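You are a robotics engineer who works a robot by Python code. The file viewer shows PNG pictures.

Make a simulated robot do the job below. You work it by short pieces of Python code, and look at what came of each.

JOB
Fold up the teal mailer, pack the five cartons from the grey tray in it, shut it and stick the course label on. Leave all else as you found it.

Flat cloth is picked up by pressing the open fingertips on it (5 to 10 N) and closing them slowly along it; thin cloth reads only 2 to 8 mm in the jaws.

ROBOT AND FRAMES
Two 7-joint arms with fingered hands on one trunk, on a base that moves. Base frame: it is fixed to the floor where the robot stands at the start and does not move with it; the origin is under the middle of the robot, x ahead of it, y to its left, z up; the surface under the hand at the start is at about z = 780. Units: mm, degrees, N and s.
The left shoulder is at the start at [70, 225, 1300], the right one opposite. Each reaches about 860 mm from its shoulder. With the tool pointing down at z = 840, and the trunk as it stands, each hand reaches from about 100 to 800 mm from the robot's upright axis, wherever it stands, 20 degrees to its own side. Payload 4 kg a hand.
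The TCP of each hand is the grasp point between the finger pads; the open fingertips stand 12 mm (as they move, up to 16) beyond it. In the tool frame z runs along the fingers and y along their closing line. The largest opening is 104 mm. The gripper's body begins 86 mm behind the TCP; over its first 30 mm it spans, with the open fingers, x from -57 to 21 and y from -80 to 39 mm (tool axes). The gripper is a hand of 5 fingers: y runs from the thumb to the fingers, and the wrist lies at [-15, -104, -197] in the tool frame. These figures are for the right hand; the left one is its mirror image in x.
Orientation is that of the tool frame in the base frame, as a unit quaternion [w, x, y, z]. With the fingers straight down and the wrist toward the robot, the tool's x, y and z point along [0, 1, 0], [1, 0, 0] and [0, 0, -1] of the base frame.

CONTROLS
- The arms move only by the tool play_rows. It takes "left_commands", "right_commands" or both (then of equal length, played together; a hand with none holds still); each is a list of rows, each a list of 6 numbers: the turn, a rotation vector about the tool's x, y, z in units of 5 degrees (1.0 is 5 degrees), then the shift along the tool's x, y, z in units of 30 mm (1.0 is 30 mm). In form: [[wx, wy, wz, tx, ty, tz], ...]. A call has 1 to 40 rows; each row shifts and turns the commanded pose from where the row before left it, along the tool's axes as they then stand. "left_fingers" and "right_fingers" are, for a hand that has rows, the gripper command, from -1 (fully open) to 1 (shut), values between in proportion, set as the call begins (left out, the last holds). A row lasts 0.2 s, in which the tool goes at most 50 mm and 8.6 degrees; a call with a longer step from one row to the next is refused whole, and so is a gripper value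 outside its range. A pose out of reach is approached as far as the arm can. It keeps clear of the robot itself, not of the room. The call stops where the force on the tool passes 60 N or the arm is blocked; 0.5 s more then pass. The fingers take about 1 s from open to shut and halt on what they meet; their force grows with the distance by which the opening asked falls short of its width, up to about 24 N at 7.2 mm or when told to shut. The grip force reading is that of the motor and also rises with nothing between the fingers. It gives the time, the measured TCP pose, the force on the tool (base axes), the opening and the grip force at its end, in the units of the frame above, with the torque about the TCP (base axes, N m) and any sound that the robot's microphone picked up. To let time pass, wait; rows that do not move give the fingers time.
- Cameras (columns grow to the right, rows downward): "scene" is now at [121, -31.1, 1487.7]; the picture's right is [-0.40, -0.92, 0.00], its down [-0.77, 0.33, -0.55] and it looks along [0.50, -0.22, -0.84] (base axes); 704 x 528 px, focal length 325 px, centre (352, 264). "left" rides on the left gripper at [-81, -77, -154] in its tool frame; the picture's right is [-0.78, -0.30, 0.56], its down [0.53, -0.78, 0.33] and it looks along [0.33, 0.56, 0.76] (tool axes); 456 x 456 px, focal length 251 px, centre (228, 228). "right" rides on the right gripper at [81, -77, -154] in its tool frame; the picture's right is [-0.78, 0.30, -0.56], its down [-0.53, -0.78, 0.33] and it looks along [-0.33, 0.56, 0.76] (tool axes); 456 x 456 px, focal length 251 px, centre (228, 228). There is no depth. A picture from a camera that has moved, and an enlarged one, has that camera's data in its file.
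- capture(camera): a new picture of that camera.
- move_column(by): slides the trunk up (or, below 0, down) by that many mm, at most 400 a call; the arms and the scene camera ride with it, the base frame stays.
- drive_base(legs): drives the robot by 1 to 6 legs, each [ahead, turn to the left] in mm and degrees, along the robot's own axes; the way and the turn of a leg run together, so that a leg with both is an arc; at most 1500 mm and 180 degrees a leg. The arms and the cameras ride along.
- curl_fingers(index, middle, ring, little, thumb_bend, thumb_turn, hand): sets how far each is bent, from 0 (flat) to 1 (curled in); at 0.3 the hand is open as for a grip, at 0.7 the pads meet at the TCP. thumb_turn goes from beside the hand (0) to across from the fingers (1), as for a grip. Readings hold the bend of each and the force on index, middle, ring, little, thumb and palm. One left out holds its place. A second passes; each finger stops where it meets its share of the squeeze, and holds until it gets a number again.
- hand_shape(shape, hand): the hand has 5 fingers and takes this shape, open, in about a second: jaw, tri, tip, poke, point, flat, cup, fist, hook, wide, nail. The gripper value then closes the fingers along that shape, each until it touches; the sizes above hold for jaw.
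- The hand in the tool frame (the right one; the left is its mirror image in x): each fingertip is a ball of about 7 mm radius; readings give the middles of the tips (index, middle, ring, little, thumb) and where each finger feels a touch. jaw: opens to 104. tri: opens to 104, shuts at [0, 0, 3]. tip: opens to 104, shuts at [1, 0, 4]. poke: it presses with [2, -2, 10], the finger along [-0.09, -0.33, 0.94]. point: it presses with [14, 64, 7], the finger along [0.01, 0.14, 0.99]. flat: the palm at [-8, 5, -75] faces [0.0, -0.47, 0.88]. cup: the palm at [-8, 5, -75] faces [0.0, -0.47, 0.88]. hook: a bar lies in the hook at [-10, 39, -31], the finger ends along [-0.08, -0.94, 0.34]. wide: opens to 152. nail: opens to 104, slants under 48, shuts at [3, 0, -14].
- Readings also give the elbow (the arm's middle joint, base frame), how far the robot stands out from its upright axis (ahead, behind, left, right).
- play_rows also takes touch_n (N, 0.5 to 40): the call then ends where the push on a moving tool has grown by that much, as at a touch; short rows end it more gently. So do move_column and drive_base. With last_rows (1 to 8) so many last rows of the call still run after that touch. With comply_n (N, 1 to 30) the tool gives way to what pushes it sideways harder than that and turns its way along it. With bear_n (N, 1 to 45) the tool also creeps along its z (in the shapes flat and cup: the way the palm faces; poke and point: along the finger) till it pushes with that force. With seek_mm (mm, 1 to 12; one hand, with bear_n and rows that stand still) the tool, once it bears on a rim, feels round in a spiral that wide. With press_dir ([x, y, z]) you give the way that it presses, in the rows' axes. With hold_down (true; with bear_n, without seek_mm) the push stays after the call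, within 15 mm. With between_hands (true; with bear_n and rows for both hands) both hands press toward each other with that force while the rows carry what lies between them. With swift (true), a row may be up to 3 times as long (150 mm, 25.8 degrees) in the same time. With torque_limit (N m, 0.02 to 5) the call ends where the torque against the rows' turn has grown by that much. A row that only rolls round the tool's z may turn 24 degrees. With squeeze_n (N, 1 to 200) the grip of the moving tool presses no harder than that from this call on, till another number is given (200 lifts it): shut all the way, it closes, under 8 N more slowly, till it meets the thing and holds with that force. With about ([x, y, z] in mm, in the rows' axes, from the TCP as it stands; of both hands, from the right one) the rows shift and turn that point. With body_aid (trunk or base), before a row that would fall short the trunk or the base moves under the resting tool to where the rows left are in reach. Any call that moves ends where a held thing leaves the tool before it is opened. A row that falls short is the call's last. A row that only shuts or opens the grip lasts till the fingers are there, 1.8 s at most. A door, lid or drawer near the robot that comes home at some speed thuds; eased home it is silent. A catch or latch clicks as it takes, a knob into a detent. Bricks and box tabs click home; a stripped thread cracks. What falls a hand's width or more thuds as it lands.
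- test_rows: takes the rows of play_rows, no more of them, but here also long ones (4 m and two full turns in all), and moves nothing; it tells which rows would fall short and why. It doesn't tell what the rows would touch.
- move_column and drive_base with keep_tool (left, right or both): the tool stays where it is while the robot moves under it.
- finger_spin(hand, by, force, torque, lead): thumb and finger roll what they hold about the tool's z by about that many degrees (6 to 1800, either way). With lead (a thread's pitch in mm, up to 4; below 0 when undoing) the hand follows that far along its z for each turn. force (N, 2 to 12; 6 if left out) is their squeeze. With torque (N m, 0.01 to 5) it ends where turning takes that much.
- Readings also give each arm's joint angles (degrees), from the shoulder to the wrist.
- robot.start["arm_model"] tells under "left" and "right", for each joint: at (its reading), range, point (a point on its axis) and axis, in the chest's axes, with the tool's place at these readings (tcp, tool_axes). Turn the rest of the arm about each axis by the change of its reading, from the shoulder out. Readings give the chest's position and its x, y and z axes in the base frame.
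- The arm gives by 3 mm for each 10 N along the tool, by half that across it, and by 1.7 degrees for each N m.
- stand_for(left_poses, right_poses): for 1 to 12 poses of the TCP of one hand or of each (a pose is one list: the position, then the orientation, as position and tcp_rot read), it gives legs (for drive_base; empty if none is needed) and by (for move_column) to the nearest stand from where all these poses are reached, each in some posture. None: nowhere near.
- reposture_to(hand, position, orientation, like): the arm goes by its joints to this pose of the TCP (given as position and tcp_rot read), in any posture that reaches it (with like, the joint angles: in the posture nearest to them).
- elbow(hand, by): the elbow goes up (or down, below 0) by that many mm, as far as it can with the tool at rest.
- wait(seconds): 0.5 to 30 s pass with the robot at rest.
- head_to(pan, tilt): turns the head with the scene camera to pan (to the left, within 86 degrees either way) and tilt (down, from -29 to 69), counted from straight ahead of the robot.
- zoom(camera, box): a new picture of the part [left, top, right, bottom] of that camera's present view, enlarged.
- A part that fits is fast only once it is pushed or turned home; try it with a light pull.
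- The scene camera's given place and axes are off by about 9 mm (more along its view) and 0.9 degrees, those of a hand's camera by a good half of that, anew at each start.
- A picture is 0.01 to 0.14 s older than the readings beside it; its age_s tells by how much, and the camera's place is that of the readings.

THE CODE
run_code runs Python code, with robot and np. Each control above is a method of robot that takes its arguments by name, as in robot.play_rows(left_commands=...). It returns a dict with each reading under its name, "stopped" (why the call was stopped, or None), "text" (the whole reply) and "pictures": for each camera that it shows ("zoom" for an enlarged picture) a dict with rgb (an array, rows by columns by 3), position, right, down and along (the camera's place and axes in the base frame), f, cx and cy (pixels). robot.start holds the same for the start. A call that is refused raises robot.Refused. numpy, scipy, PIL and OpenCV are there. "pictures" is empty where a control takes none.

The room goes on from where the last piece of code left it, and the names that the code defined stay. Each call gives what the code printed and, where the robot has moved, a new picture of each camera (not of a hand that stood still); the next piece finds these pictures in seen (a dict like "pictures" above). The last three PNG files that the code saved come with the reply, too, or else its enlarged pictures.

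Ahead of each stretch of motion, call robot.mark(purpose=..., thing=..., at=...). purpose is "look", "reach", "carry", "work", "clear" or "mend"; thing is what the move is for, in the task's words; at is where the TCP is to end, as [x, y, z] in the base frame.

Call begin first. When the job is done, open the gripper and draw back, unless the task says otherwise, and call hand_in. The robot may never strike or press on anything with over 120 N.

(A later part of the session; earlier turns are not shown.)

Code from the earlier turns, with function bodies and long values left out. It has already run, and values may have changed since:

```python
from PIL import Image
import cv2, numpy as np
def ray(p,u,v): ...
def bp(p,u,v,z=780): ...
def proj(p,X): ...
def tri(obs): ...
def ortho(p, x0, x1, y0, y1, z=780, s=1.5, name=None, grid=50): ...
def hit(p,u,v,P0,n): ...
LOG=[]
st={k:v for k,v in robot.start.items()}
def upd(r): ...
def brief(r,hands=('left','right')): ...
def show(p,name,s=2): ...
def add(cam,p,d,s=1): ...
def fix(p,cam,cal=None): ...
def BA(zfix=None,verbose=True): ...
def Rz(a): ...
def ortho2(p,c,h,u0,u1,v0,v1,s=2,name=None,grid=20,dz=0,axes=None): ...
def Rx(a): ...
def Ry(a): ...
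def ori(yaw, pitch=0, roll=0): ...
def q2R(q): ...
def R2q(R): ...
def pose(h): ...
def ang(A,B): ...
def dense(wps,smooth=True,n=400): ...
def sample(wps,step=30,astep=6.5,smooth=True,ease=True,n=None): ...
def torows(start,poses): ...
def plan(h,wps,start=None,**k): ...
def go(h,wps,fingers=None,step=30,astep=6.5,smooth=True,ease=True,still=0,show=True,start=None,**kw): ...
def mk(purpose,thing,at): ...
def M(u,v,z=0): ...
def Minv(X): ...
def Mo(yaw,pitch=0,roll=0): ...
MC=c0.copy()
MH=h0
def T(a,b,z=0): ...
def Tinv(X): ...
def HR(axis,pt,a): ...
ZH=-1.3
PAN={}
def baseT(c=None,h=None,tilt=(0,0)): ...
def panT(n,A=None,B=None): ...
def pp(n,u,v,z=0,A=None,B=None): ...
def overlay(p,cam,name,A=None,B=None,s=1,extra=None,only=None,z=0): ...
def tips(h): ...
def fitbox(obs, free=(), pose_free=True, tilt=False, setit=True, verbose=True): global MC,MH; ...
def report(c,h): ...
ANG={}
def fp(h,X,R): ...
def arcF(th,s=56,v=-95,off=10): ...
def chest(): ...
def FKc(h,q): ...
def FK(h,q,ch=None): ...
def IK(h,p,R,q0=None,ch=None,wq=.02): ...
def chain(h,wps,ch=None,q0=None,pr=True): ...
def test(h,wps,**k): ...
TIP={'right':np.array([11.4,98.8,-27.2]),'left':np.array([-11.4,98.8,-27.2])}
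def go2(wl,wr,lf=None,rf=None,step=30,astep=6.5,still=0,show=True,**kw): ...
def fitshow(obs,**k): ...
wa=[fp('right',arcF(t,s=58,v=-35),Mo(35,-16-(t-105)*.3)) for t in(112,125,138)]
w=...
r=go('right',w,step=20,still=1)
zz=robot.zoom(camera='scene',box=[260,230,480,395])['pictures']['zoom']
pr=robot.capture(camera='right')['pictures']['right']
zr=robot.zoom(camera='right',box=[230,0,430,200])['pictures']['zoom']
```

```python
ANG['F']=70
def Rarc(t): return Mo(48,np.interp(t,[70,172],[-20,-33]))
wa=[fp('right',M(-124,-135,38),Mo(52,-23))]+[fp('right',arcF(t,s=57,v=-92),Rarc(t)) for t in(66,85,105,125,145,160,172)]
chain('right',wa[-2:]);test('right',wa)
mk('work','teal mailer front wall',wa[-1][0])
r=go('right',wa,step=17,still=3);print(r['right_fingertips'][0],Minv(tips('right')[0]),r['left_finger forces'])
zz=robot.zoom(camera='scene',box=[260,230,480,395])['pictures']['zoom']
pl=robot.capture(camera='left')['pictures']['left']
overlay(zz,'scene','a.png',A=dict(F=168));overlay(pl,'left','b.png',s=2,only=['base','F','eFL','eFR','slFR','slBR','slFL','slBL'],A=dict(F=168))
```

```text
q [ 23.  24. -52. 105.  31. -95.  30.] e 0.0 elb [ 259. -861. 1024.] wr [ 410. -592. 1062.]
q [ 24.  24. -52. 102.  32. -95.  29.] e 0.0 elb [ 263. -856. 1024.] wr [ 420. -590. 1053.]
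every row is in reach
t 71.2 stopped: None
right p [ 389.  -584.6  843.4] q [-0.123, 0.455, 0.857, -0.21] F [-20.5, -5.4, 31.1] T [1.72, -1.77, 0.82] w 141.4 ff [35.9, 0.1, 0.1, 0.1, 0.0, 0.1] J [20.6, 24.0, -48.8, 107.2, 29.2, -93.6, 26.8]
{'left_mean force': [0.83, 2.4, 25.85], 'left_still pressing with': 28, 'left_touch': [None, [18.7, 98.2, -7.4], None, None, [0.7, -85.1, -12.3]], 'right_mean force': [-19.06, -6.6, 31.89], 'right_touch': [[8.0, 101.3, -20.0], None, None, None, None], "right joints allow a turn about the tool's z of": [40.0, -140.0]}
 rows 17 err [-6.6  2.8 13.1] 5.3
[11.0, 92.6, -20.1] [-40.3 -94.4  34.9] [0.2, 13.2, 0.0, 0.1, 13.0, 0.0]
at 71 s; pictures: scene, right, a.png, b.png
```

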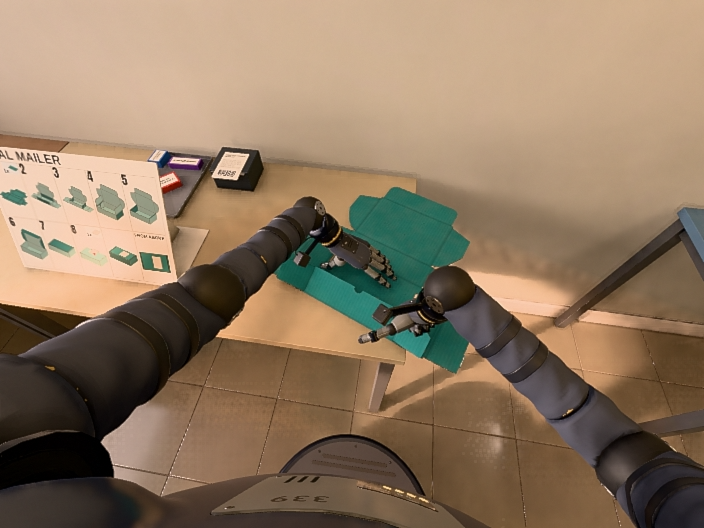

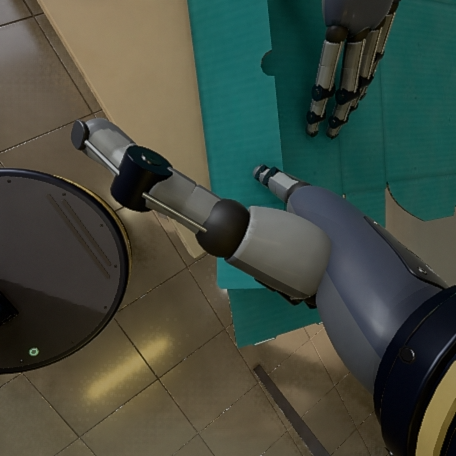

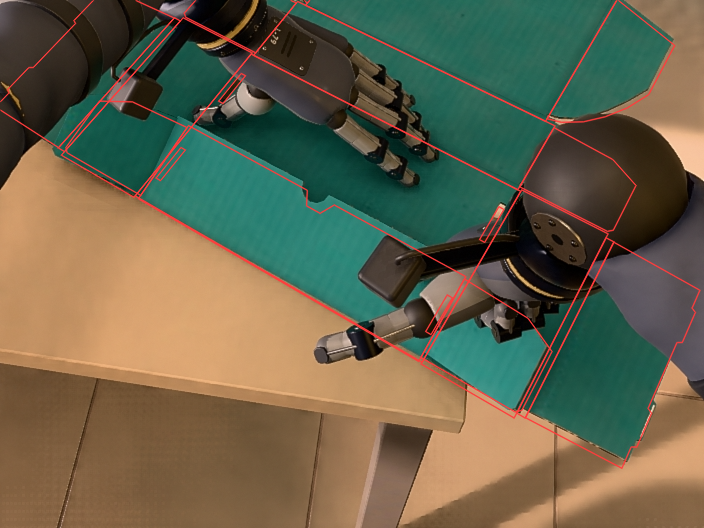

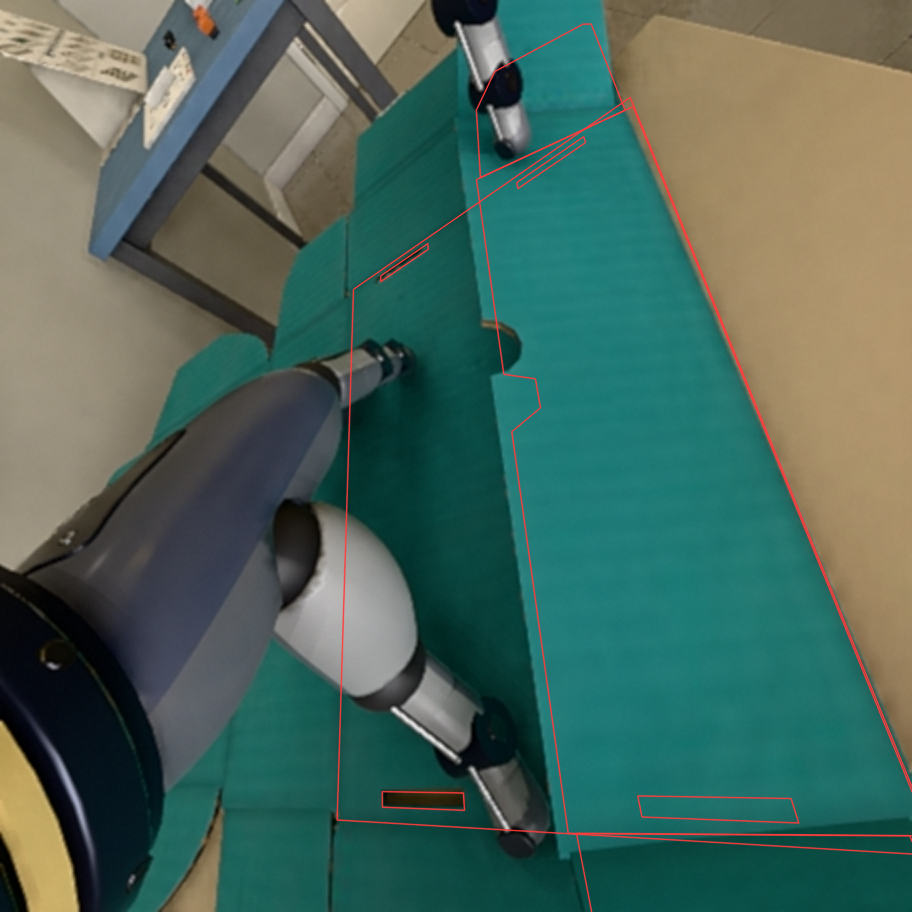

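```python
w=[fp('right',arcF(t,s=57,v=-92-(140-t)*.2),Rarc(t)) for t in(140,120,100,82)]+[fp('right',M(-113,-140,40),Mo(52,-24)),fp('right',M(-106,-178,28),Mo(58,-25))]
mk('reach','teal mailer right front ear',w[-1][0])
r=go('right',w,step=20,still=1);print(r['right_fingertips'][0],Minv(tips('right')[0]),r['left_finger forces'])
zz=robot.zoom(camera='scene',box=[260,230,480,395])['pictures']['zoom']
zr=robot.zoom(camera='right',box=[230,0,430,200])['pictures']['zoom']
overlay(zz,'scene','a.png',A=dict(F=80));overlay(zr,'right','b.png',s=2,only=['base','F','eFL','eFR','slFR','slBR'],A=dict(F=80))
```

```text
t 73.8 stopped: None
right p [ 310.3 -663.9  824.7] q [-0.104, 0.407, 0.876, -0.235] F [-1.1, 0.5, -0.8] T [0.0, 0.01, 0.03] w 141.6 ff [0.1, 0.1, 0.0, 0.0, 0.0, 0.0] J [9.3, 40.0, -51.9, 122.4, 27.8, -87.9, 26.8]
{'left_still pressing with': 28, 'left_touch': [None, [15.9, 97.6, -8.4], None, None, [-1.0, -85.0, -12.3]], "right joints allow a turn about the tool's z of": [50.0, -220.0]}
 rows 11 err [ 5.5 -1.  -3.2] 5.1
[11.8, 96.1, -25.6] [-100.5 -182.9   16.3] [0.1, 14.5, 0.0, 0.0, 14.3, 0.0]
at 74 s; pictures: scene, right, a.png, b.png
```

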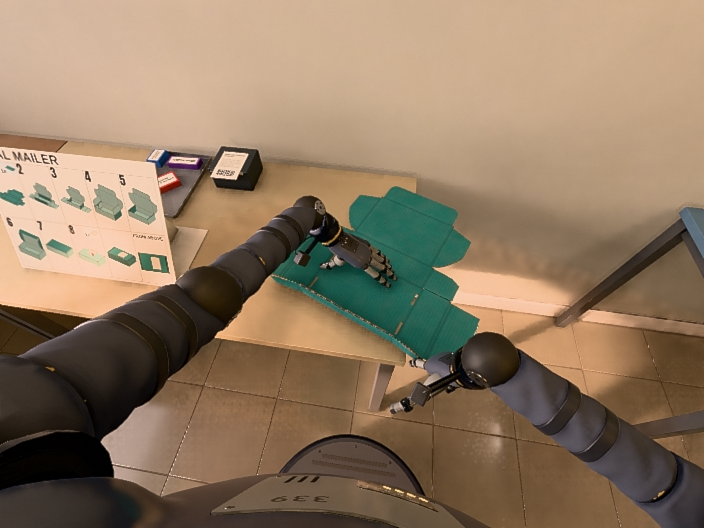

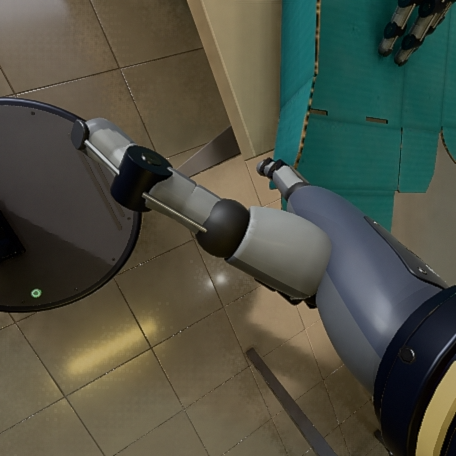

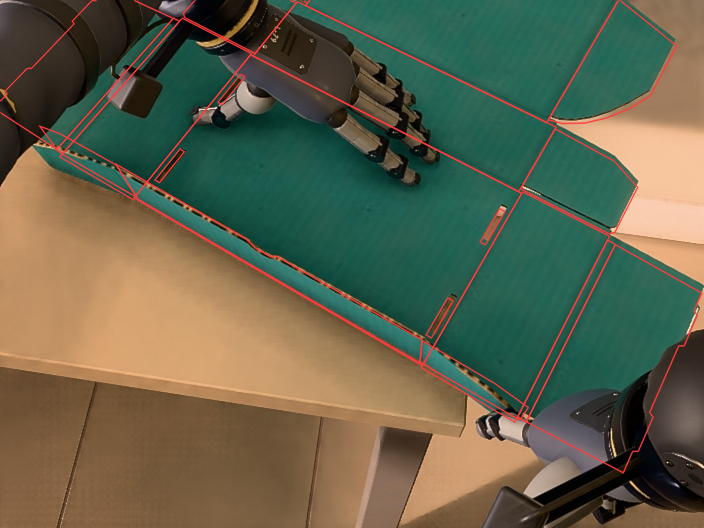

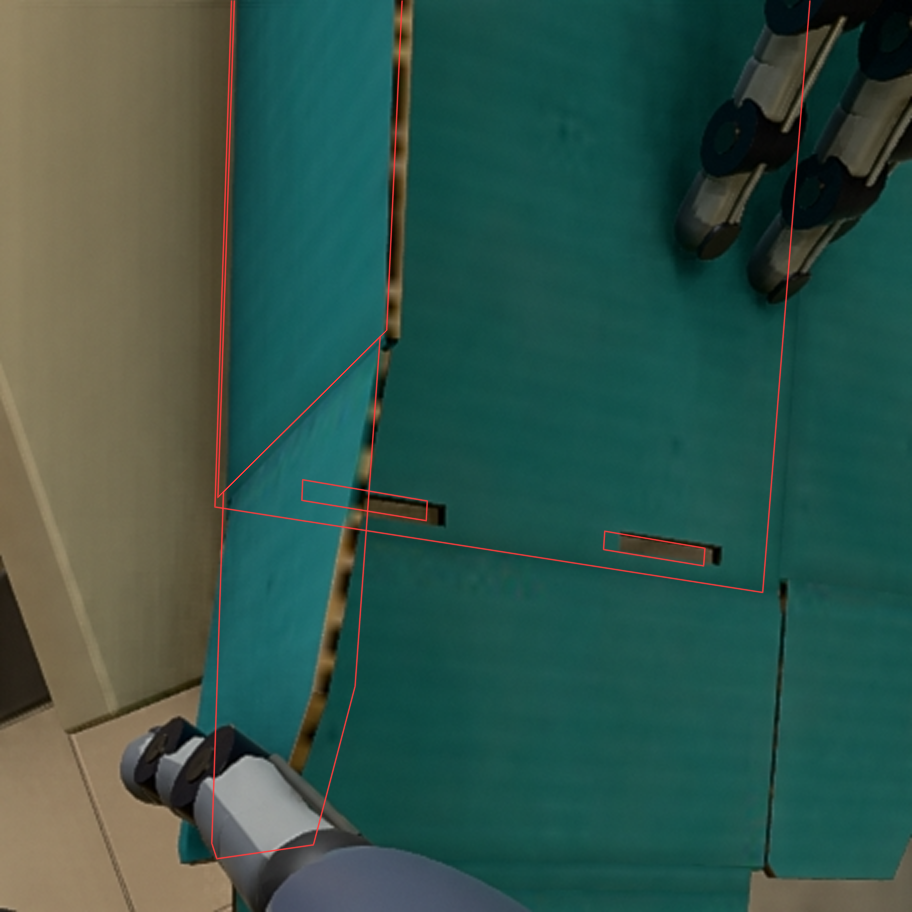

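```python
CMD={}
def go(h,wps,fingers=None,step=30,astep=6.5,smooth=True,ease=True,still=0,show=True,start=None,cmd=False,**kw):
    if cmd: start=CMD[h]
    rows=plan(h,wps,start=start,step=step,astep=astep,smooth=smooth,ease=ease)+[[0.]*6]*still
    a={h+'_commands':rows}
    if fingers is not None: a[h+'_fingers']=fingers
    r=upd(robot.play_rows(**a,**kw));LOG.append(r)
    CMD[h]=wps[-1] if not r['stopped'] else pose(h)
    if show:
        brief(r,(h,));print(' rows',len(rows),'err',np.array(r[h+'_position'])-wps[-1][0],round(ang(q2R(r[h+'_tcp_rot']),wps[-1][1]),1))
    return r
ANG.update(F=78,eFR=-7,eFL=-7)
fitshow([(zz,'scene',dict(RBslot_far=(503,206),RBslot_near=(486,241),RFslot_far=(451,296),LFslot_far=(182,149),Rinner_far=(703,286),Rflap1=(674,41),RBear1=(637,181)),1),(zr,'right',dict(RFslot_far=(445,516),RBslot_far=(720,555),RBslot_near=(620,542)),2)])
def earpt(n,phi,wall,sw=30,e=58,off=8.5):
    g=1 if n[2]=='L' else -1;s=-1 if n[1]=='F' else 1
    A=dict(ANG);A[n]=phi;A[n[1]]=wall
    return pp(n,s*(81.5+sw),g*(122.5+e),-2.7-off,A)
TIP['right']=np.array([11.8,96.3,-25.6])
ph=[-5,15,40,65,90,112,134,156]
wa=[fp('right',earpt('eFR',t,np.interp(t,[0,40,90,150],[80,84,78,70]),sw=np.interp(t,[0,90],[26,22])),Mo(np.interp(t,[0,156],[58,108]),-28)) for t in ph]
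print([Minv(w[0]+w[1]@TIP['right']) for w in wa]);chain('right',wa[-2:]);test('right',wa)
mk('work','teal mailer right front ear',wa[-1][0])
r=go('right',wa,step=20,still=3);print(r['right_fingertips'][0],Minv(tips('right')[0]),r['left_finger forces'])
pl=robot.capture(camera='left')['pictures']['left']
overlay(pl,'left','b.png',s=2,only=['base','F','eFL','eFR','slFR','slBR','slFL','slBL'],A=dict(F=72,eFR=148))
```

```text
c [ 525.7 -445.4] h -15.15 z/tilt [782.8   0.    0. ] {}
{'RBslot_near': (-0.8, -1.8), 'RFslot_far': (1.9, -0.9)}
moved [ 2.7 -0.8  0. ] 0.79
[array([-100.7, -179.4,   21.7]), array([ -79.9, -181.1,   24.6]), array([ -54.5, -173.3,   25.9]), array([ -37.3, -156. ,   29.1]), array([ -29.3, -132.4,   32.3]), array([ -31.6, -110. ,   34.8]), array([-42. , -89.3,  34.5]), array([-58.4, -73.5,  30.5])]
q [ 34.  28. -55.  94.  47. -85. -28.] e 0.0 elb [ 305. -875. 1060.] wr [ 481. -619. 1063.]
q [ 36.  25. -58.  92.  48. -85. -33.] e 0.0 elb [ 313. -857. 1060.] wr [ 482. -596. 1059.]
every row is in reach
t 77.5 stopped: None
right p [ 464.9 -599.1  834.8] q [0.006, -0.023, 0.97, -0.241] F [0.2, -1.0, -0.7] T [-0.02, 0.0, -0.04] w 148.4 ff [0.4, 0.0, 0.0, 0.0, 0.0, 0.0] J [37.0, 26.3, -60.2, 92.4, 49.2, -83.7, -31.9]
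{'left_mean force': [-2.52, 0.79, 29.17], 'left_still pressing with': 28, 'left_touch': [None, [15.8, 97.8, -8.1], None, None, [-1.4, -84.7, -12.2]], 'right_mean force': [0.4, -0.04, 0.25], 'right_touch': [[7.9, 109.9, -34.1], None, None, None, None], "right joints allow a turn about the tool's z of": [140.0, -150.0]}
 rows 16 err [-1.9 -1.6 -1.1] 0.2
[3.8, 101.9, -33.0] [-54.5 -65.   33.5] [0.2, 14.3, 0.0, 0.0, 14.5, 0.0]
at 77 s; pictures: scene, right, b.png
```

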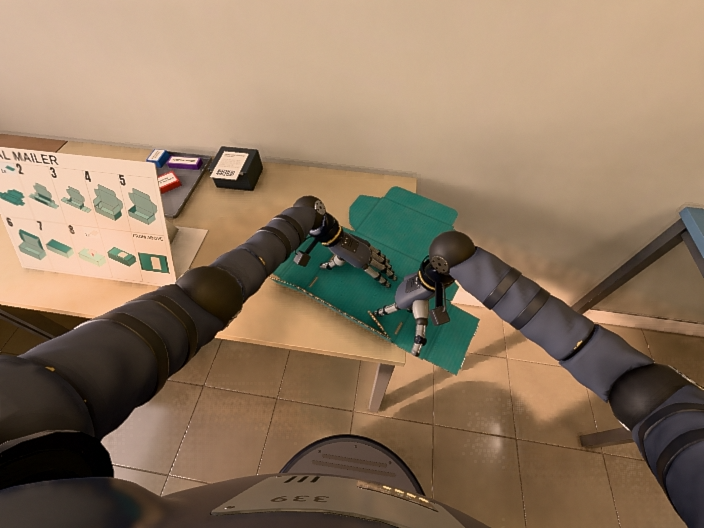

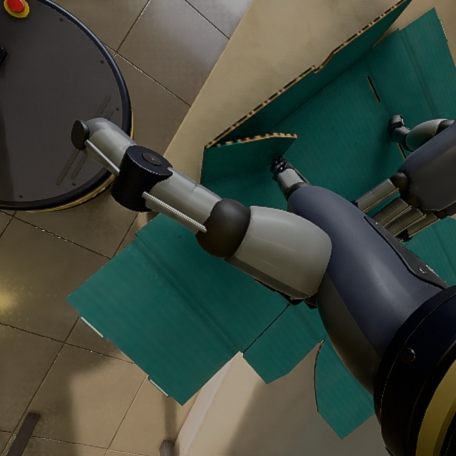

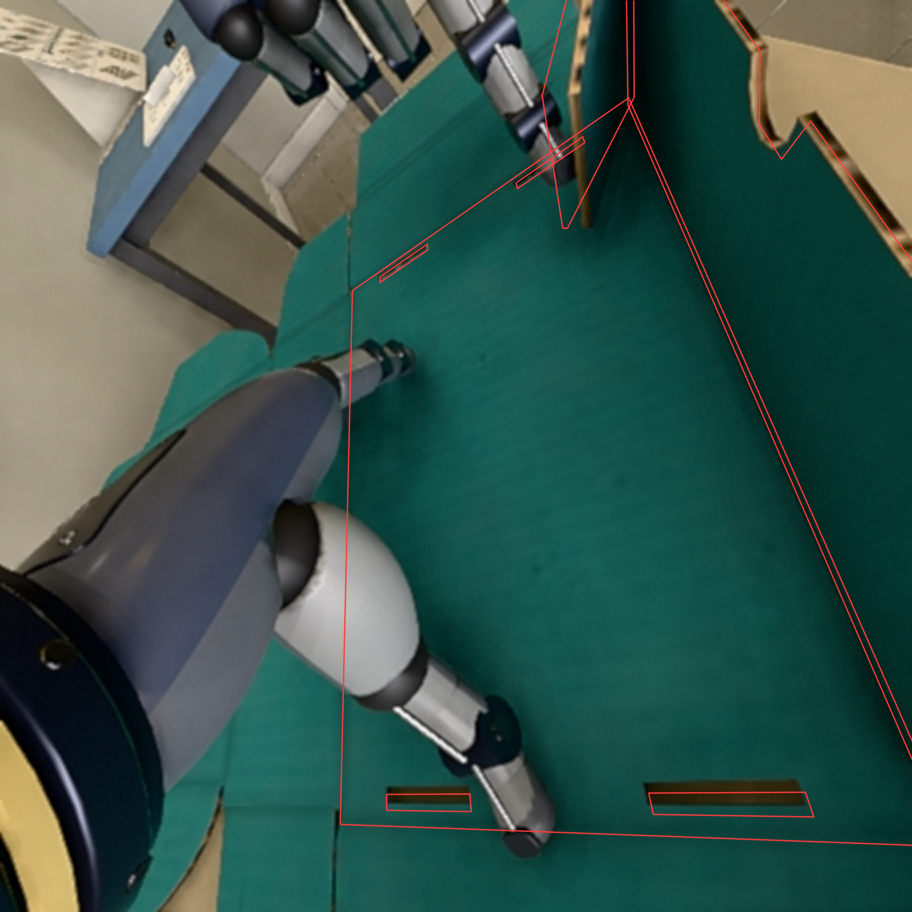

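```python
Rb=Mo(62,8)
w=[fp('right',M(-38,-82,34),Mo(104,-28)),fp('right',M(-24,-112,36),Mo(96,-28)),fp('right',M(-15,-150,45),Mo(88,-24)),fp('right',M(90,-215,62),Mo(72,-6)),fp('right',M(185,-212,40),Rb),fp('right',M(195,-200,-25),Rb)]
chain('right',w[-3:]);test('right',w)
mk('reach','teal mailer back wall',w[-1][0])
r=go('right',w,step=30,cmd=True);print(r['right_fingertips'],Minv(tips('right')[0]),r['left_finger forces'])
zz=robot.zoom(camera='scene',box=[260,230,480,395])['pictures']['zoom']
pl=robot.capture(camera='left')['pictures']['left']
overlay(zz,'scene','a.png',A=dict(F=78,eFR=83));overlay(pl,'left','b.png',s=2,only=['base','F','eFL','eFR','slFR','slBR','slFL','slBL'],A=dict(F=78,eFR=83))
```

```text
q [ 15.  52. -35.  95.  66. -52. -29.] e 0.0 elb [  219. -1000.  1100.] wr [ 479. -843. 1036.]
q [ 17.  40. -28.  72.  79. -39. -50.] e 0.0 elb [ 230. -952. 1060.] wr [ 516. -879.  965.]
q [ 21.  30. -27.  53.  85. -37. -68.] e 0.0 elb [ 252. -900. 1038.] wr [ 529. -870.  900.]
every row is in reach
t 81.0 stopped: None
right p [ 606.4 -766.1  717.6] q [0.021, 0.368, 0.928, 0.064] F [0.8, 0.6, -0.9] T [0.0, 0.02, 0.0] w 141.7 ff [0.0, 0.0, 0.0, 0.0, 0.0, 0.1] J [21.8, 31.4, -29.9, 52.5, 87.8, -36.6, -67.8]
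{'left_still pressing with': 28, 'left_touch': [None, [15.4, 97.9, -8.2], None, None, [-0.7, -85.1, -12.2]], "right joints allow a turn about the tool's z of": [10.0, -30.0]}
 rows 14 err [-1.1 -1.6 -1.5] 0.6
[[12.3, 96.4, -25.0], [-7.6, -6.8, -56.5], [-24.1, -10.0, -62.5], [-36.0, -10.0, -67.2], [105.9, -18.0, -76.6]] [ 194.5 -201.5  -27.4] [0.2, 14.2, 0.1, 0.0, 15.0, 0.1]
at 81 s; pictures: scene, right, a.png, b.png
```

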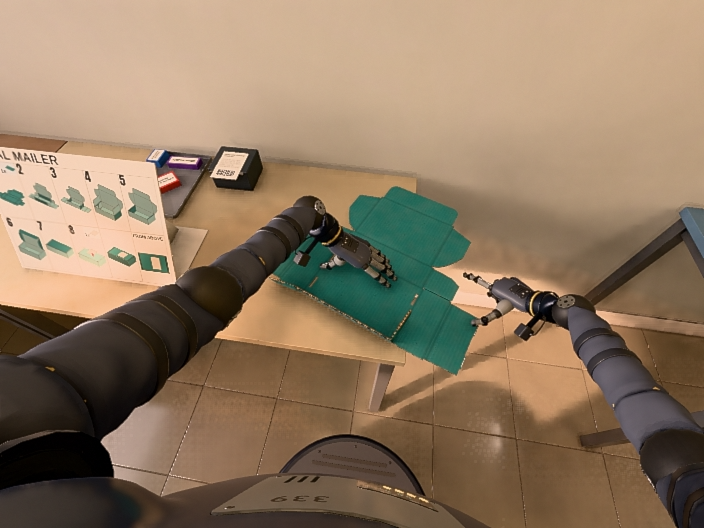

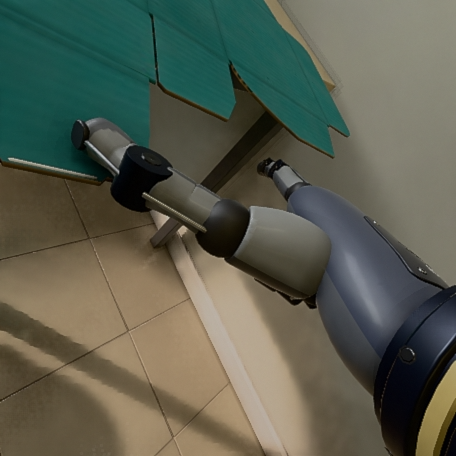

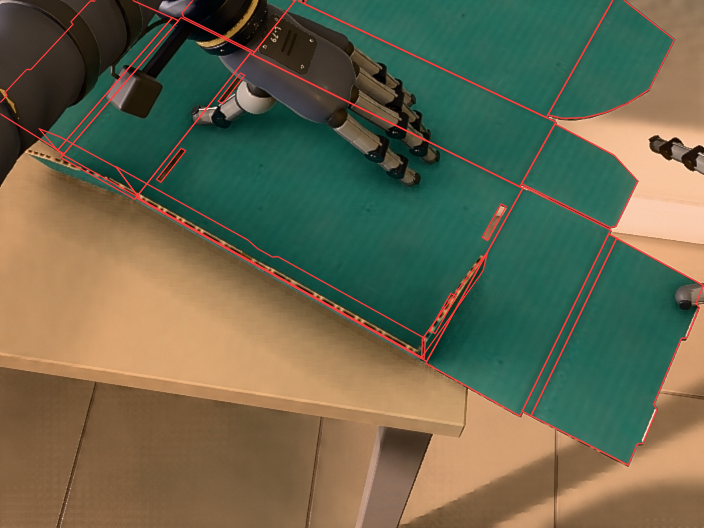

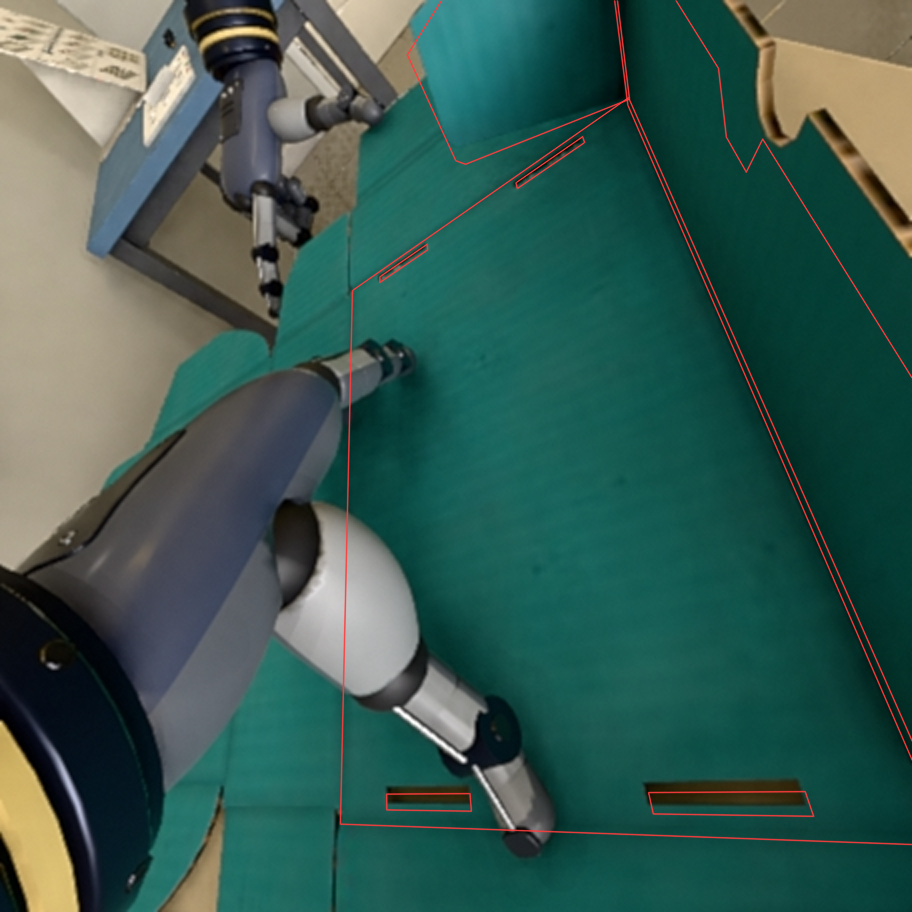

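```python
ANG.update(F=70,eFR=83)
fitshow([(zz,'scene',dict(RBslot_far=(503,206),RBslot_near=(486,241),LFslot_far=(182,149),Rinner_far=(703,286),Rinner_near=(629,465),Rflap1=(674,41),RBear1=(637,181),FwallR=(421,350),RFear1=(483,257),LFear1=(28,153)),1),
(pl,'left',dict(notchL=(811,112),notchR=(762,45),RFear0=(455,148),RFear1=(410,38),LFslot_far=(646,792),LBslot_far=(386,795),LBslot_near=(470,795)),2)],free=['F','eFR','eFL'])
# rough capsule model of the hands (right hand; left is mirrored)
def handcaps(h,p=None,R=None,tp=None):
    if p is None:p,R=pose(h)
    tp=np.array(st[h+'_fingertips'] if tp is None else tp,float).copy();g=np.array([1,1,1.]) if h=='right' else np.array([-1,1,1.])
    tp*=g
    mcp=np.array([[5,21,-68],[-12,24,-67],[-29,20,-69],[-45,11,-74.]]);Ls=[(42,24,20),(46,27,21),(43,25,21),(35,20,18)]
    C=[]
    for i in range(4):
        d=tp[i]-mcp[i];D=np.linalg.norm(d);l1,l2,l3=Ls[i]
        def en(a):
            return np.array([l1+l2*np.cos(a)+l3*np.cos(1.7*a),l2*np.sin(a)+l3*np.sin(1.7*a)])
        As=np.linspace(0,1.8,60);a=As[np.argmin([abs(np.linalg.norm(en(x))-D) for x in As])]
        e=en(a);phi=np.arctan2(d[2],d[1])-np.arctan2(e[1],e[0])
        j1=mcp[i]+l1*np.array([0,np.cos(phi),np.sin(phi)]);j1[0]+=d[0]*.45
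        j2=j1+l2*np.array([0,np.cos(phi+a),np.sin(phi+a)]);j2[0]+=d[0]*.28
        C+=[(mcp[i],j1,9,'f%dp'%i),(j1,j2,8,'f%dm'%i),(j2,tp[i],7,'f%dd'%i)]
    tb=np.array([0,-45,-92.]);tm=tb+(tp[4]-tb)*.42
    C+=[(tb,tm,15,'thenar'),(tm,tp[4],8.5,'thumb')]
    for x in(2,-17,-40): C.append((np.array([x,-55,-110.]),np.array([x,10,-75.]),16,'palm'))
    C+=[(np.array([-15,-68,-135.]),np.array([-15,-104,-197.]),40,'wrist'),(np.array([88,-90,-170.]),np.array([84,-82,-160.]),22,'cam'),(np.array([20,-85,-165.]),np.array([84,-88,-170.]),8,'camarm')]
    return [(p+R@(a*g),p+R@(b*g),r,n) for a,b,r,n in C]
from matplotlib.path import Path as MPath
def pdist(n,X,A=None,B=None):
    Tm=np.linalg.inv(panT(n,A,B));Y=X@Tm[:3,:3].T+Tm[:3,3];poly=np.array(PAN[n][3],float)
    ins=MPath(poly).contains_points(Y[:,:2]);a=poly;b=np.roll(poly,-1,0);ab=b-a
    t=np.clip(((Y[:,None,:2]-a)*ab).sum(-1)/(ab**2).sum(-1),0,1);d=np.linalg.norm(Y[:,None,:2]-a-t[...,None]*ab,axis=-1).min(1)
    d[ins]=0;return np.hypot(d,Y[:,2]-ZH)-1.3
def clear(caps,A=None,B=None,lim=6,skip=(),only=None):
    out={}
    for a,b,r,nm in caps:
        X=np.linspace(a,b,8)
        for n in (only or PAN):
            if n.startswith('sl') or n in skip: continue
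            d=pdist(n,X,A,B).min()-r
            if d<lim: out[nm+'-'+n]=min(round(float(d),0),out.get(nm+'-'+n,99))
    return out
def drawcaps(p,cam,caps,name,s=1):
    q=fix(p,cam);im=cv2.resize(p['rgb'],None,fx=s,fy=s,interpolation=cv2.INTER_CUBIC).copy()
    for a,b,r,n in caps:
        ua,ub=proj(q,a)*s,proj(q,b)*s
        for X,u in((a,ua),(b,ub)):
            dd=(X-q['position'])@q['along']
            if dd>20: cv2.circle(im,tuple(int(x) for x in u),int(r*q['f']*s/dd),(255,255,0),1)
        cv2.line(im,tuple(int(x) for x in ua),tuple(int(x) for x in ub),(255,0,0),1)
    Image.fromarray(im).save(name)
z4=robot.zoom(camera='scene',box=[440,240,600,360])['pictures']['zoom'];z5=robot.zoom(camera='scene',box=[280,190,420,295])['pictures']['zoom']
drawcaps(z4,'scene',handcaps('right'),'a.png');drawcaps(z5,'scene',handcaps('left'),'b.png');drawcaps(pl,'left',handcaps('right')+handcaps('left')[:14],'c.png',2)
print(clear(handcaps('right')),clear(handcaps('left')))
```

```text
c [ 525.  -446.6] h -15.11 z/tilt [782.8   0.    0. ] {'F': np.float64(71.8), 'eFR': np.float64(85.4), 'eFL': np.float64(-10.1)}
{'RBslot_far': (1.5, 0.3), 'LFslot_far': (2.5, 2.1), 'Rinner_far': (1.5, 0.3), 'RBear1': (1.8, 0.7), 'RFear0': (-2.0, -1.1), 'RFear1': (0.8, -6.0)}
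moved [-0.7 -1.2  0. ] 0.04
Traceback (most recent call last):
  File "code47", line 25, in <module>
    from matplotlib.path import Path as MPath
ModuleNotFoundError: No module named 'matplotlib'
at 81 s; pictures: none, as the robot has not moved
```

```python
def pdist(n,X,A=None,B=None):
    Tm=np.linalg.inv(panT(n,A,B));Y=X@Tm[:3,:3].T+Tm[:3,3];poly=np.array(PAN[n][3],float)
    a=poly;b=np.roll(poly,-1,0);ab=b-a
    px,py=Y[:,0:1],Y[:,1:2]
    ins=((((a[:,1]>py)!=(b[:,1]>py))&(px<ab[:,0]*(py-a[:,1])/(ab[:,1]+1e-12)+a[:,0])).sum(1)%2)==1
    t=np.clip(((Y[:,None,:2]-a)*ab).sum(-1)/(ab**2).sum(-1),0,1);d=np.linalg.norm(Y[:,None,:2]-a-t[...,None]*ab,axis=-1).min(1)
    d[ins]=0;return np.hypot(d,Y[:,2]-ZH)-1.3
def clear(caps,A=None,B=None,lim=6,skip=(),only=None):
    out={}
    X=np.concatenate([np.linspace(a,b,10) for a,b,r,nm in caps])
    for n in (only or PAN):
        if n.startswith('sl') or n in skip: continue
        D=pdist(n,X,A,B).reshape(len(caps),10).min(1)
        for (a,b,r,nm),d in zip(caps,D):
            if d-r<lim: out[nm+'-'+n]=min(int(round(d-r)),out.get(nm+'-'+n,99))
    return out
def drawcaps(p,cam,caps,name,s=1):
    q=fix(p,cam);im=cv2.resize(p['rgb'],None,fx=s,fy=s,interpolation=cv2.INTER_CUBIC).copy()
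    for a,b,r,n in caps:
        ua,ub=proj(q,a)*s,proj(q,b)*s
        for X,u in((a,ua),(b,ub)):
            dd=(X-q['position'])@q['along']
            if dd>20: cv2.circle(im,tuple(int(x) for x in u),int(r*q['f']*s/dd),(255,255,0),1)
        cv2.line(im,tuple(int(x) for x in ua),tuple(int(x) for x in ub),(255,0,0),1)
    Image.fromarray(im).save(name)
z4=robot.zoom(camera='scene',box=[440,240,600,360])['pictures']['zoom'];z5=robot.zoom(camera='scene',box=[280,190,420,295])['pictures']['zoom']
drawcaps(z4,'scene',handcaps('right'),'a.png');drawcaps(z5,'scene',handcaps('left'),'b.png');drawcaps(pl,'left',handcaps('right')+handcaps('left')[:14],'c.png',2)
print(clear(handcaps('right')),clear(handcaps('left')))
```

```text
{'thumb-iR': 1} {'f0d-base': -2, 'f1d-base': -4, 'f2d-base': 0, 'thumb-base': -4, 'f2d-B': 0, 'thumb-oL': -3}
at 81 s; pictures: a.png, b.png, c.png
```

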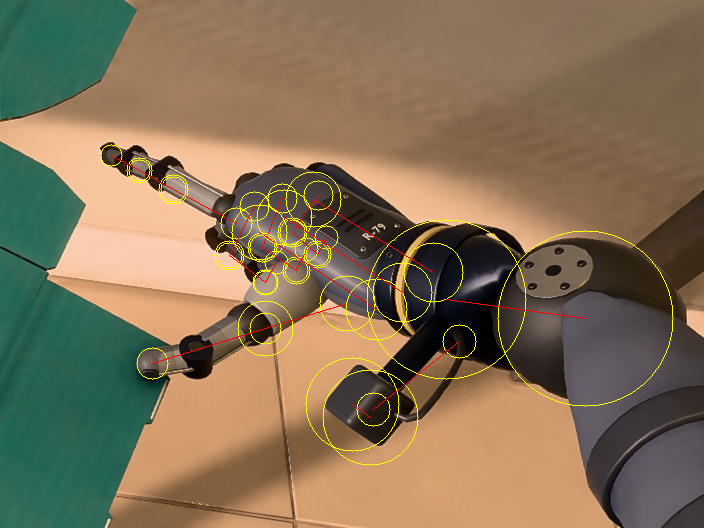

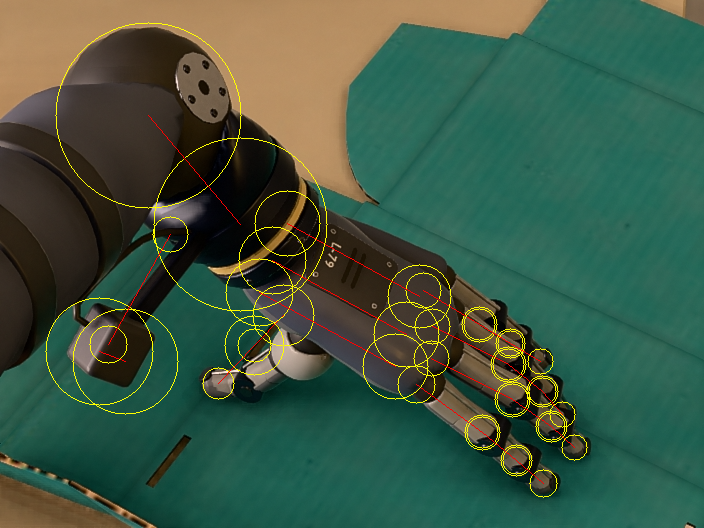

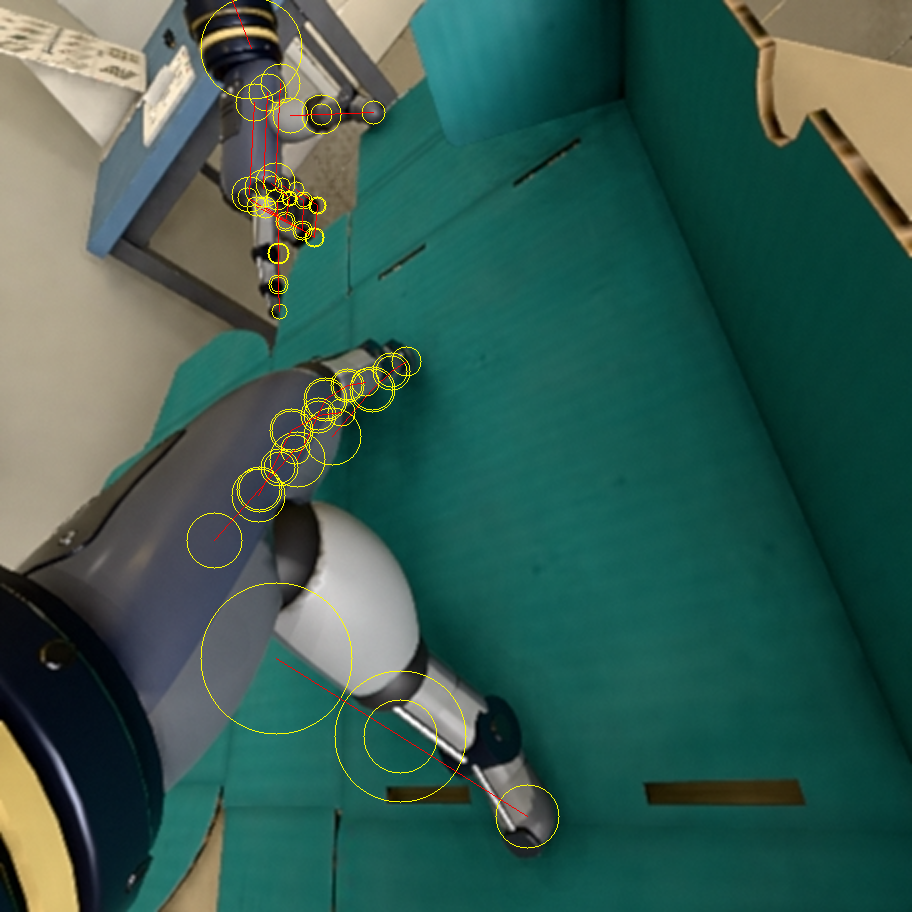

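```python
p,R=pose('left');q=fix(pl,'left')
for uv in((297,555),(352,600),(405,680),(480,745),(520,825)):
    print(R.T@(hit(q,uv[0]/2,uv[1]/2,p,R[:,0])-p))
def handcaps(h,p=None,R=None,tp=None):
    if p is None:p,R=pose(h)
    tp=np.array(st[h+'_fingertips'] if tp is None else tp,float).copy();g=np.array([1,1,1.]) if h=='right' else np.array([-1,1,1.])
    tp*=g
    mcp=np.array([[6,21,-71],[-12,24,-71],[-29,20,-73],[-45,11,-78.]]);Ls=[(43,24,20),(47,27,21),(44,25,21),(36,20,18)]
    C=[]
    for i in range(4):
        d=tp[i]-mcp[i];D=np.linalg.norm(d);l1,l2,l3=Ls[i]
        As=np.linspace(0,1.8,60);E=np.stack([l1+l2*np.cos(As)+l3*np.cos(1.7*As),l2*np.sin(As)+l3*np.sin(1.7*As)],1)
        k=np.argmin(abs(np.linalg.norm(E,axis=1)-D));a=As[k];e=E[k]
        phi=np.arctan2(d[2],d[1])-np.arctan2(e[1],e[0])
        j1=mcp[i]+l1*np.array([0,np.cos(phi),np.sin(phi)]);j1[0]+=d[0]*.45
        j2=j1+l2*np.array([0,np.cos(phi+a),np.sin(phi+a)]);j2[0]+=d[0]*.28
        C+=[(mcp[i],j1,9,'f%dp'%i),(j1,j2,8,'f%dm'%i),(j2,tp[i],7,'f%dd'%i)]
    tb=np.array([0,-32,-88.]);tm=tb+(tp[4]-tb)*.33
    C+=[(tb,tm,15,'thenar'),(tm,tp[4],8.5,'thumb')]
    for x in(2,-17,-40): C.append((np.array([x,-50,-112.]),np.array([x,10,-80.]),16,'palm'))
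    C+=[(np.array([-15,-68,-140.]),np.array([-15,-104,-197.]),39,'wrist'),(np.array([88,-90,-170.]),np.array([85,-84,-163.]),20,'cam'),(np.array([20,-85,-165.]),np.array([84,-88,-170.]),8,'camarm')]
    return [(p+R@(a*g),p+R@(b*g),r,n) for a,b,r,n in C]
sk=('base','oL','sL','iL')
for (u,v,yaw) in((-45,182,-78),(-42,170,-80),(-45,160,-82),(-48,150,-85)):
    w=(M(u,v,-8),Mo(yaw,0));caps=handcaps('left',*w)
    print((u,v,yaw),[np.round(Minv(w[0]+w[1]@np.array(t)))[:2] for t in st['left_fingertips']],IK('left',*w))
    for B,l in((120,15),(135,15),(145,15),(145,0)): print('   ',B,l,clear(caps,dict(ANG,B=B,lid=l),skip=sk,lim=3))
```

```text
[  0.  -20.1 -83.3]
[  0.  -29.5 -67.4]
[  0.  -49.2 -53.8]
[  0.  -66.2 -28.6]
[ -0.  -85.8 -20.8]
(-45, 182, -78) [array([-37.,  94.]), array([-9., 89.]), array([  4., 102.]), array([ 18., 122.]), array([-64., 265.])] (array([  43.9,   17. ,  -32.7,   33.4,   72.6,  -80.7, -108.1]), np.float64(0.003019777904275046))
    120 15 {}
    135 15 {'f2p-dL': -2, 'f3p-dL': 2, 'palm-dL': -8}
    145 15 {'f0p-dL': -9, 'f1p-dL': -10, 'f2p-dL': -10, 'f2m-dL': -1, 'f3p-dL': -1, 'f3m-dL': -3, 'f3d-dL': 1, 'palm-dL': -10}
    145 0 {'f1p-dL': 0, 'f2p-dL': -8, 'f3p-dL': -2, 'f3m-dL': -1, 'palm-dL': -13}
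(-42, 170, -80) [array([-37.,  81.]), array([-10.,  76.]), array([ 4., 89.]), array([ 19., 108.]), array([-58., 253.])] (array([  44. ,   16. ,  -33.5,   33.8,   72.3,  -81.2, -108.4]), np.float64(0.0029671411941268595))
    120 15 {}
    135 15 {'f2p-dL': -4, 'f3p-dL': -7, 'f3m-dL': 2, 'palm-dL': -14}
    145 15 {'f3m-B': 0, 'f3d-B': 1, 'f2p-lid': -1, 'f2m-lid': 0, 'f3m-lid': 3, 'f3d-lid': 3, 'f3m-eBL': 2, 'f3d-eBL': 3, 'f0p-dL': -9, 'f1p-dL': -10, 'f2p-dL': -9, 'f2m-dL': -1, 'f3p-dL': -7, 'f3m-dL': -9, 'f3d-dL': -1, 'palm-dL': -9}
    145 0 {'f3m-B': 0, 'f3d-B': 1, 'f3m-eBL': 2, 'f3d-eBL': 3, 'f1p-dL': -1, 'f2p-dL': -10, 'f3p-dL': -10, 'f3m-dL': -9, 'f3d-dL': 0, 'palm-dL': -17}
(-45, 160, -82) [array([-43.,  71.]), array([-16.,  65.]), array([-2., 77.]), array([14., 96.]), array([-58., 244.])] (array([  42.8,   16.2,  -34.2,   36.6,   72.1,  -81.9, -107.9]), np.float64(0.0030108002155250567))
    120 15 {}
    135 15 {'f2p-dL': -2, 'f3p-dL': -10, 'palm-dL': -16}
    145 15 {'f1p-lid': -1, 'f2p-lid': -5, 'f2m-lid': 1, 'f3p-lid': 3, 'f3m-lid': -4, 'f3d-lid': 0, 'f0p-dL': -8, 'f1p-dL': -9, 'f2p-dL': -10, 'f2m-dL': 2, 'f3p-dL': -8, 'f3m-dL': -9, 'f3d-dL': 0, 'palm-dL': -10}
    145 0 {'f2p-lid': 3, 'f3m-lid': -1, 'f3d-lid': 3, 'f1p-dL': 1, 'f2p-dL': -10, 'f3p-dL': -10, 'f3m-dL': -7, 'f3d-dL': 3, 'thenar-dL': 2, 'palm-dL': -17}
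(-48, 150, -85) [array([-51.,  61.]), array([-24.,  54.]), array([-10.,  65.]), array([ 7., 83.]), array([-56., 234.])] (array([  42.3,   16. ,  -35.1,   38.3,   71.9,  -83.1, -108.6]), np.float64(0.0032851392340328693))
    120 15 {'palm-dL': 2}
    135 15 {'f2p-dL': 0, 'f3p-dL': -10, 'thenar-dL': -1, 'palm-dL': -17}
    145 15 {'f0p-lid': 1, 'f1p-lid': -5, 'f2p-lid': -8, 'f2m-lid': 2, 'f3p-lid': -10, 'f3m-lid': -9, 'f3d-lid': 2, 'f0p-dL': -7, 'f1p-dL': -10, 'f2p-dL': -10, 'f3p-dL': -10, 'f3m-dL': -9, 'thenar-dL': -4, 'palm-dL': -11}
    145 0 {'f2p-lid': 0, 'f3p-lid': -5, 'f3m-lid': -4, 'f2p-dL': -8, 'f3p-dL': -10, 'f3m-dL': -4, 'thenar-dL': -5, 'palm-dL': -16}
at 81 s; pictures: none, as the robot has not moved
```

```python
p,R=pose('left')
mk('reach','teal mailer',M(-42,172,-8))
r=go('left',[(p+[0,0,20],R)],step=10,ease=False,show=False);print(r['stopped'],r['left_position'],r['left_wrist_force'])
Rh=Mo(-80,0.3)
wl=[(M(-5,105,12),Mo(-77,0)),(M(-44,172,3),Rh)]
print([clear(handcaps('left',*w),skip=('base','oL','sL','iL')) for w in sample([pose('left')]+wl)])
r=go('left',wl,step=28)
r=upd(robot.play_rows(left_commands=[[0,0,0,0,0,.2]]+[[0.]*6]*6,bear_n=32,hold_down=True));brief(r,('left',));print([Minv(t) for t in tips('left')])
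zz=robot.zoom(camera='scene',box=[260,230,480,395])['pictures']['zoom'];overlay(zz,'scene','a.png')
```

```text
stopped in row 3 (left hand): the held thing left the tool; the commanded pose is now the measured one [557.8, -411.7, 778.5] [0.4, 0.0, 0.8]
[{}, {}, {}, {}, {}, {}, {}]
t 84.2 stopped: None
left p [ 527.4 -269.4  785.7] q [0.002, 0.999, -0.043, 0.003] F [-0.4, 0.0, 0.1] T [-0.01, 0.0, -0.02] w 156.9 ff [0.0, 0.0, 0.0, 0.0, 0.1, 0.0] J [41.6, 18.3, -32.0, 41.1, 71.8, -82.9, -104.9]
{"left joints allow a turn about the tool's z of": [20.0, -150.0]}
 rows 7 err [ 0.  -0.3 -0.1] 0.4
t 86.1 stopped: None
left p [ 530.4 -269.9  773.2] q [0.008, 0.999, -0.045, 0.01] F [-6.3, 2.5, 33.0] T [-0.38, -0.11, -0.22] w 157.1 ff [3.9, 12.9, 0.0, 0.0, 15.0, 0.0] J [43.9, 15.8, -31.7, 32.6, 72.0, -81.0, -110.7]
{'left_mean force': [-3.52, 2.68, 24.42], 'left_still pressing with': 32, 'left_touch': [[-9.2, 87.5, -9.7], [11.0, 98.9, -9.4], None, None, [-1.0, -84.9, -11.9]], 'right_mean force': [-0.01, 0.03, -0.21], "left joints allow a turn about the tool's z of": [10.0, -140.0]}
[array([-35. ,  84.5,   5.8]), array([-13.7,  76.8,   5.1]), array([ 6.1, 88.4,  9.3]), array([ 19.4, 110.6,  22.3]), array([-57.2, 255.7,   6.1])]
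at 86 s; pictures: scene, left, a.png
```

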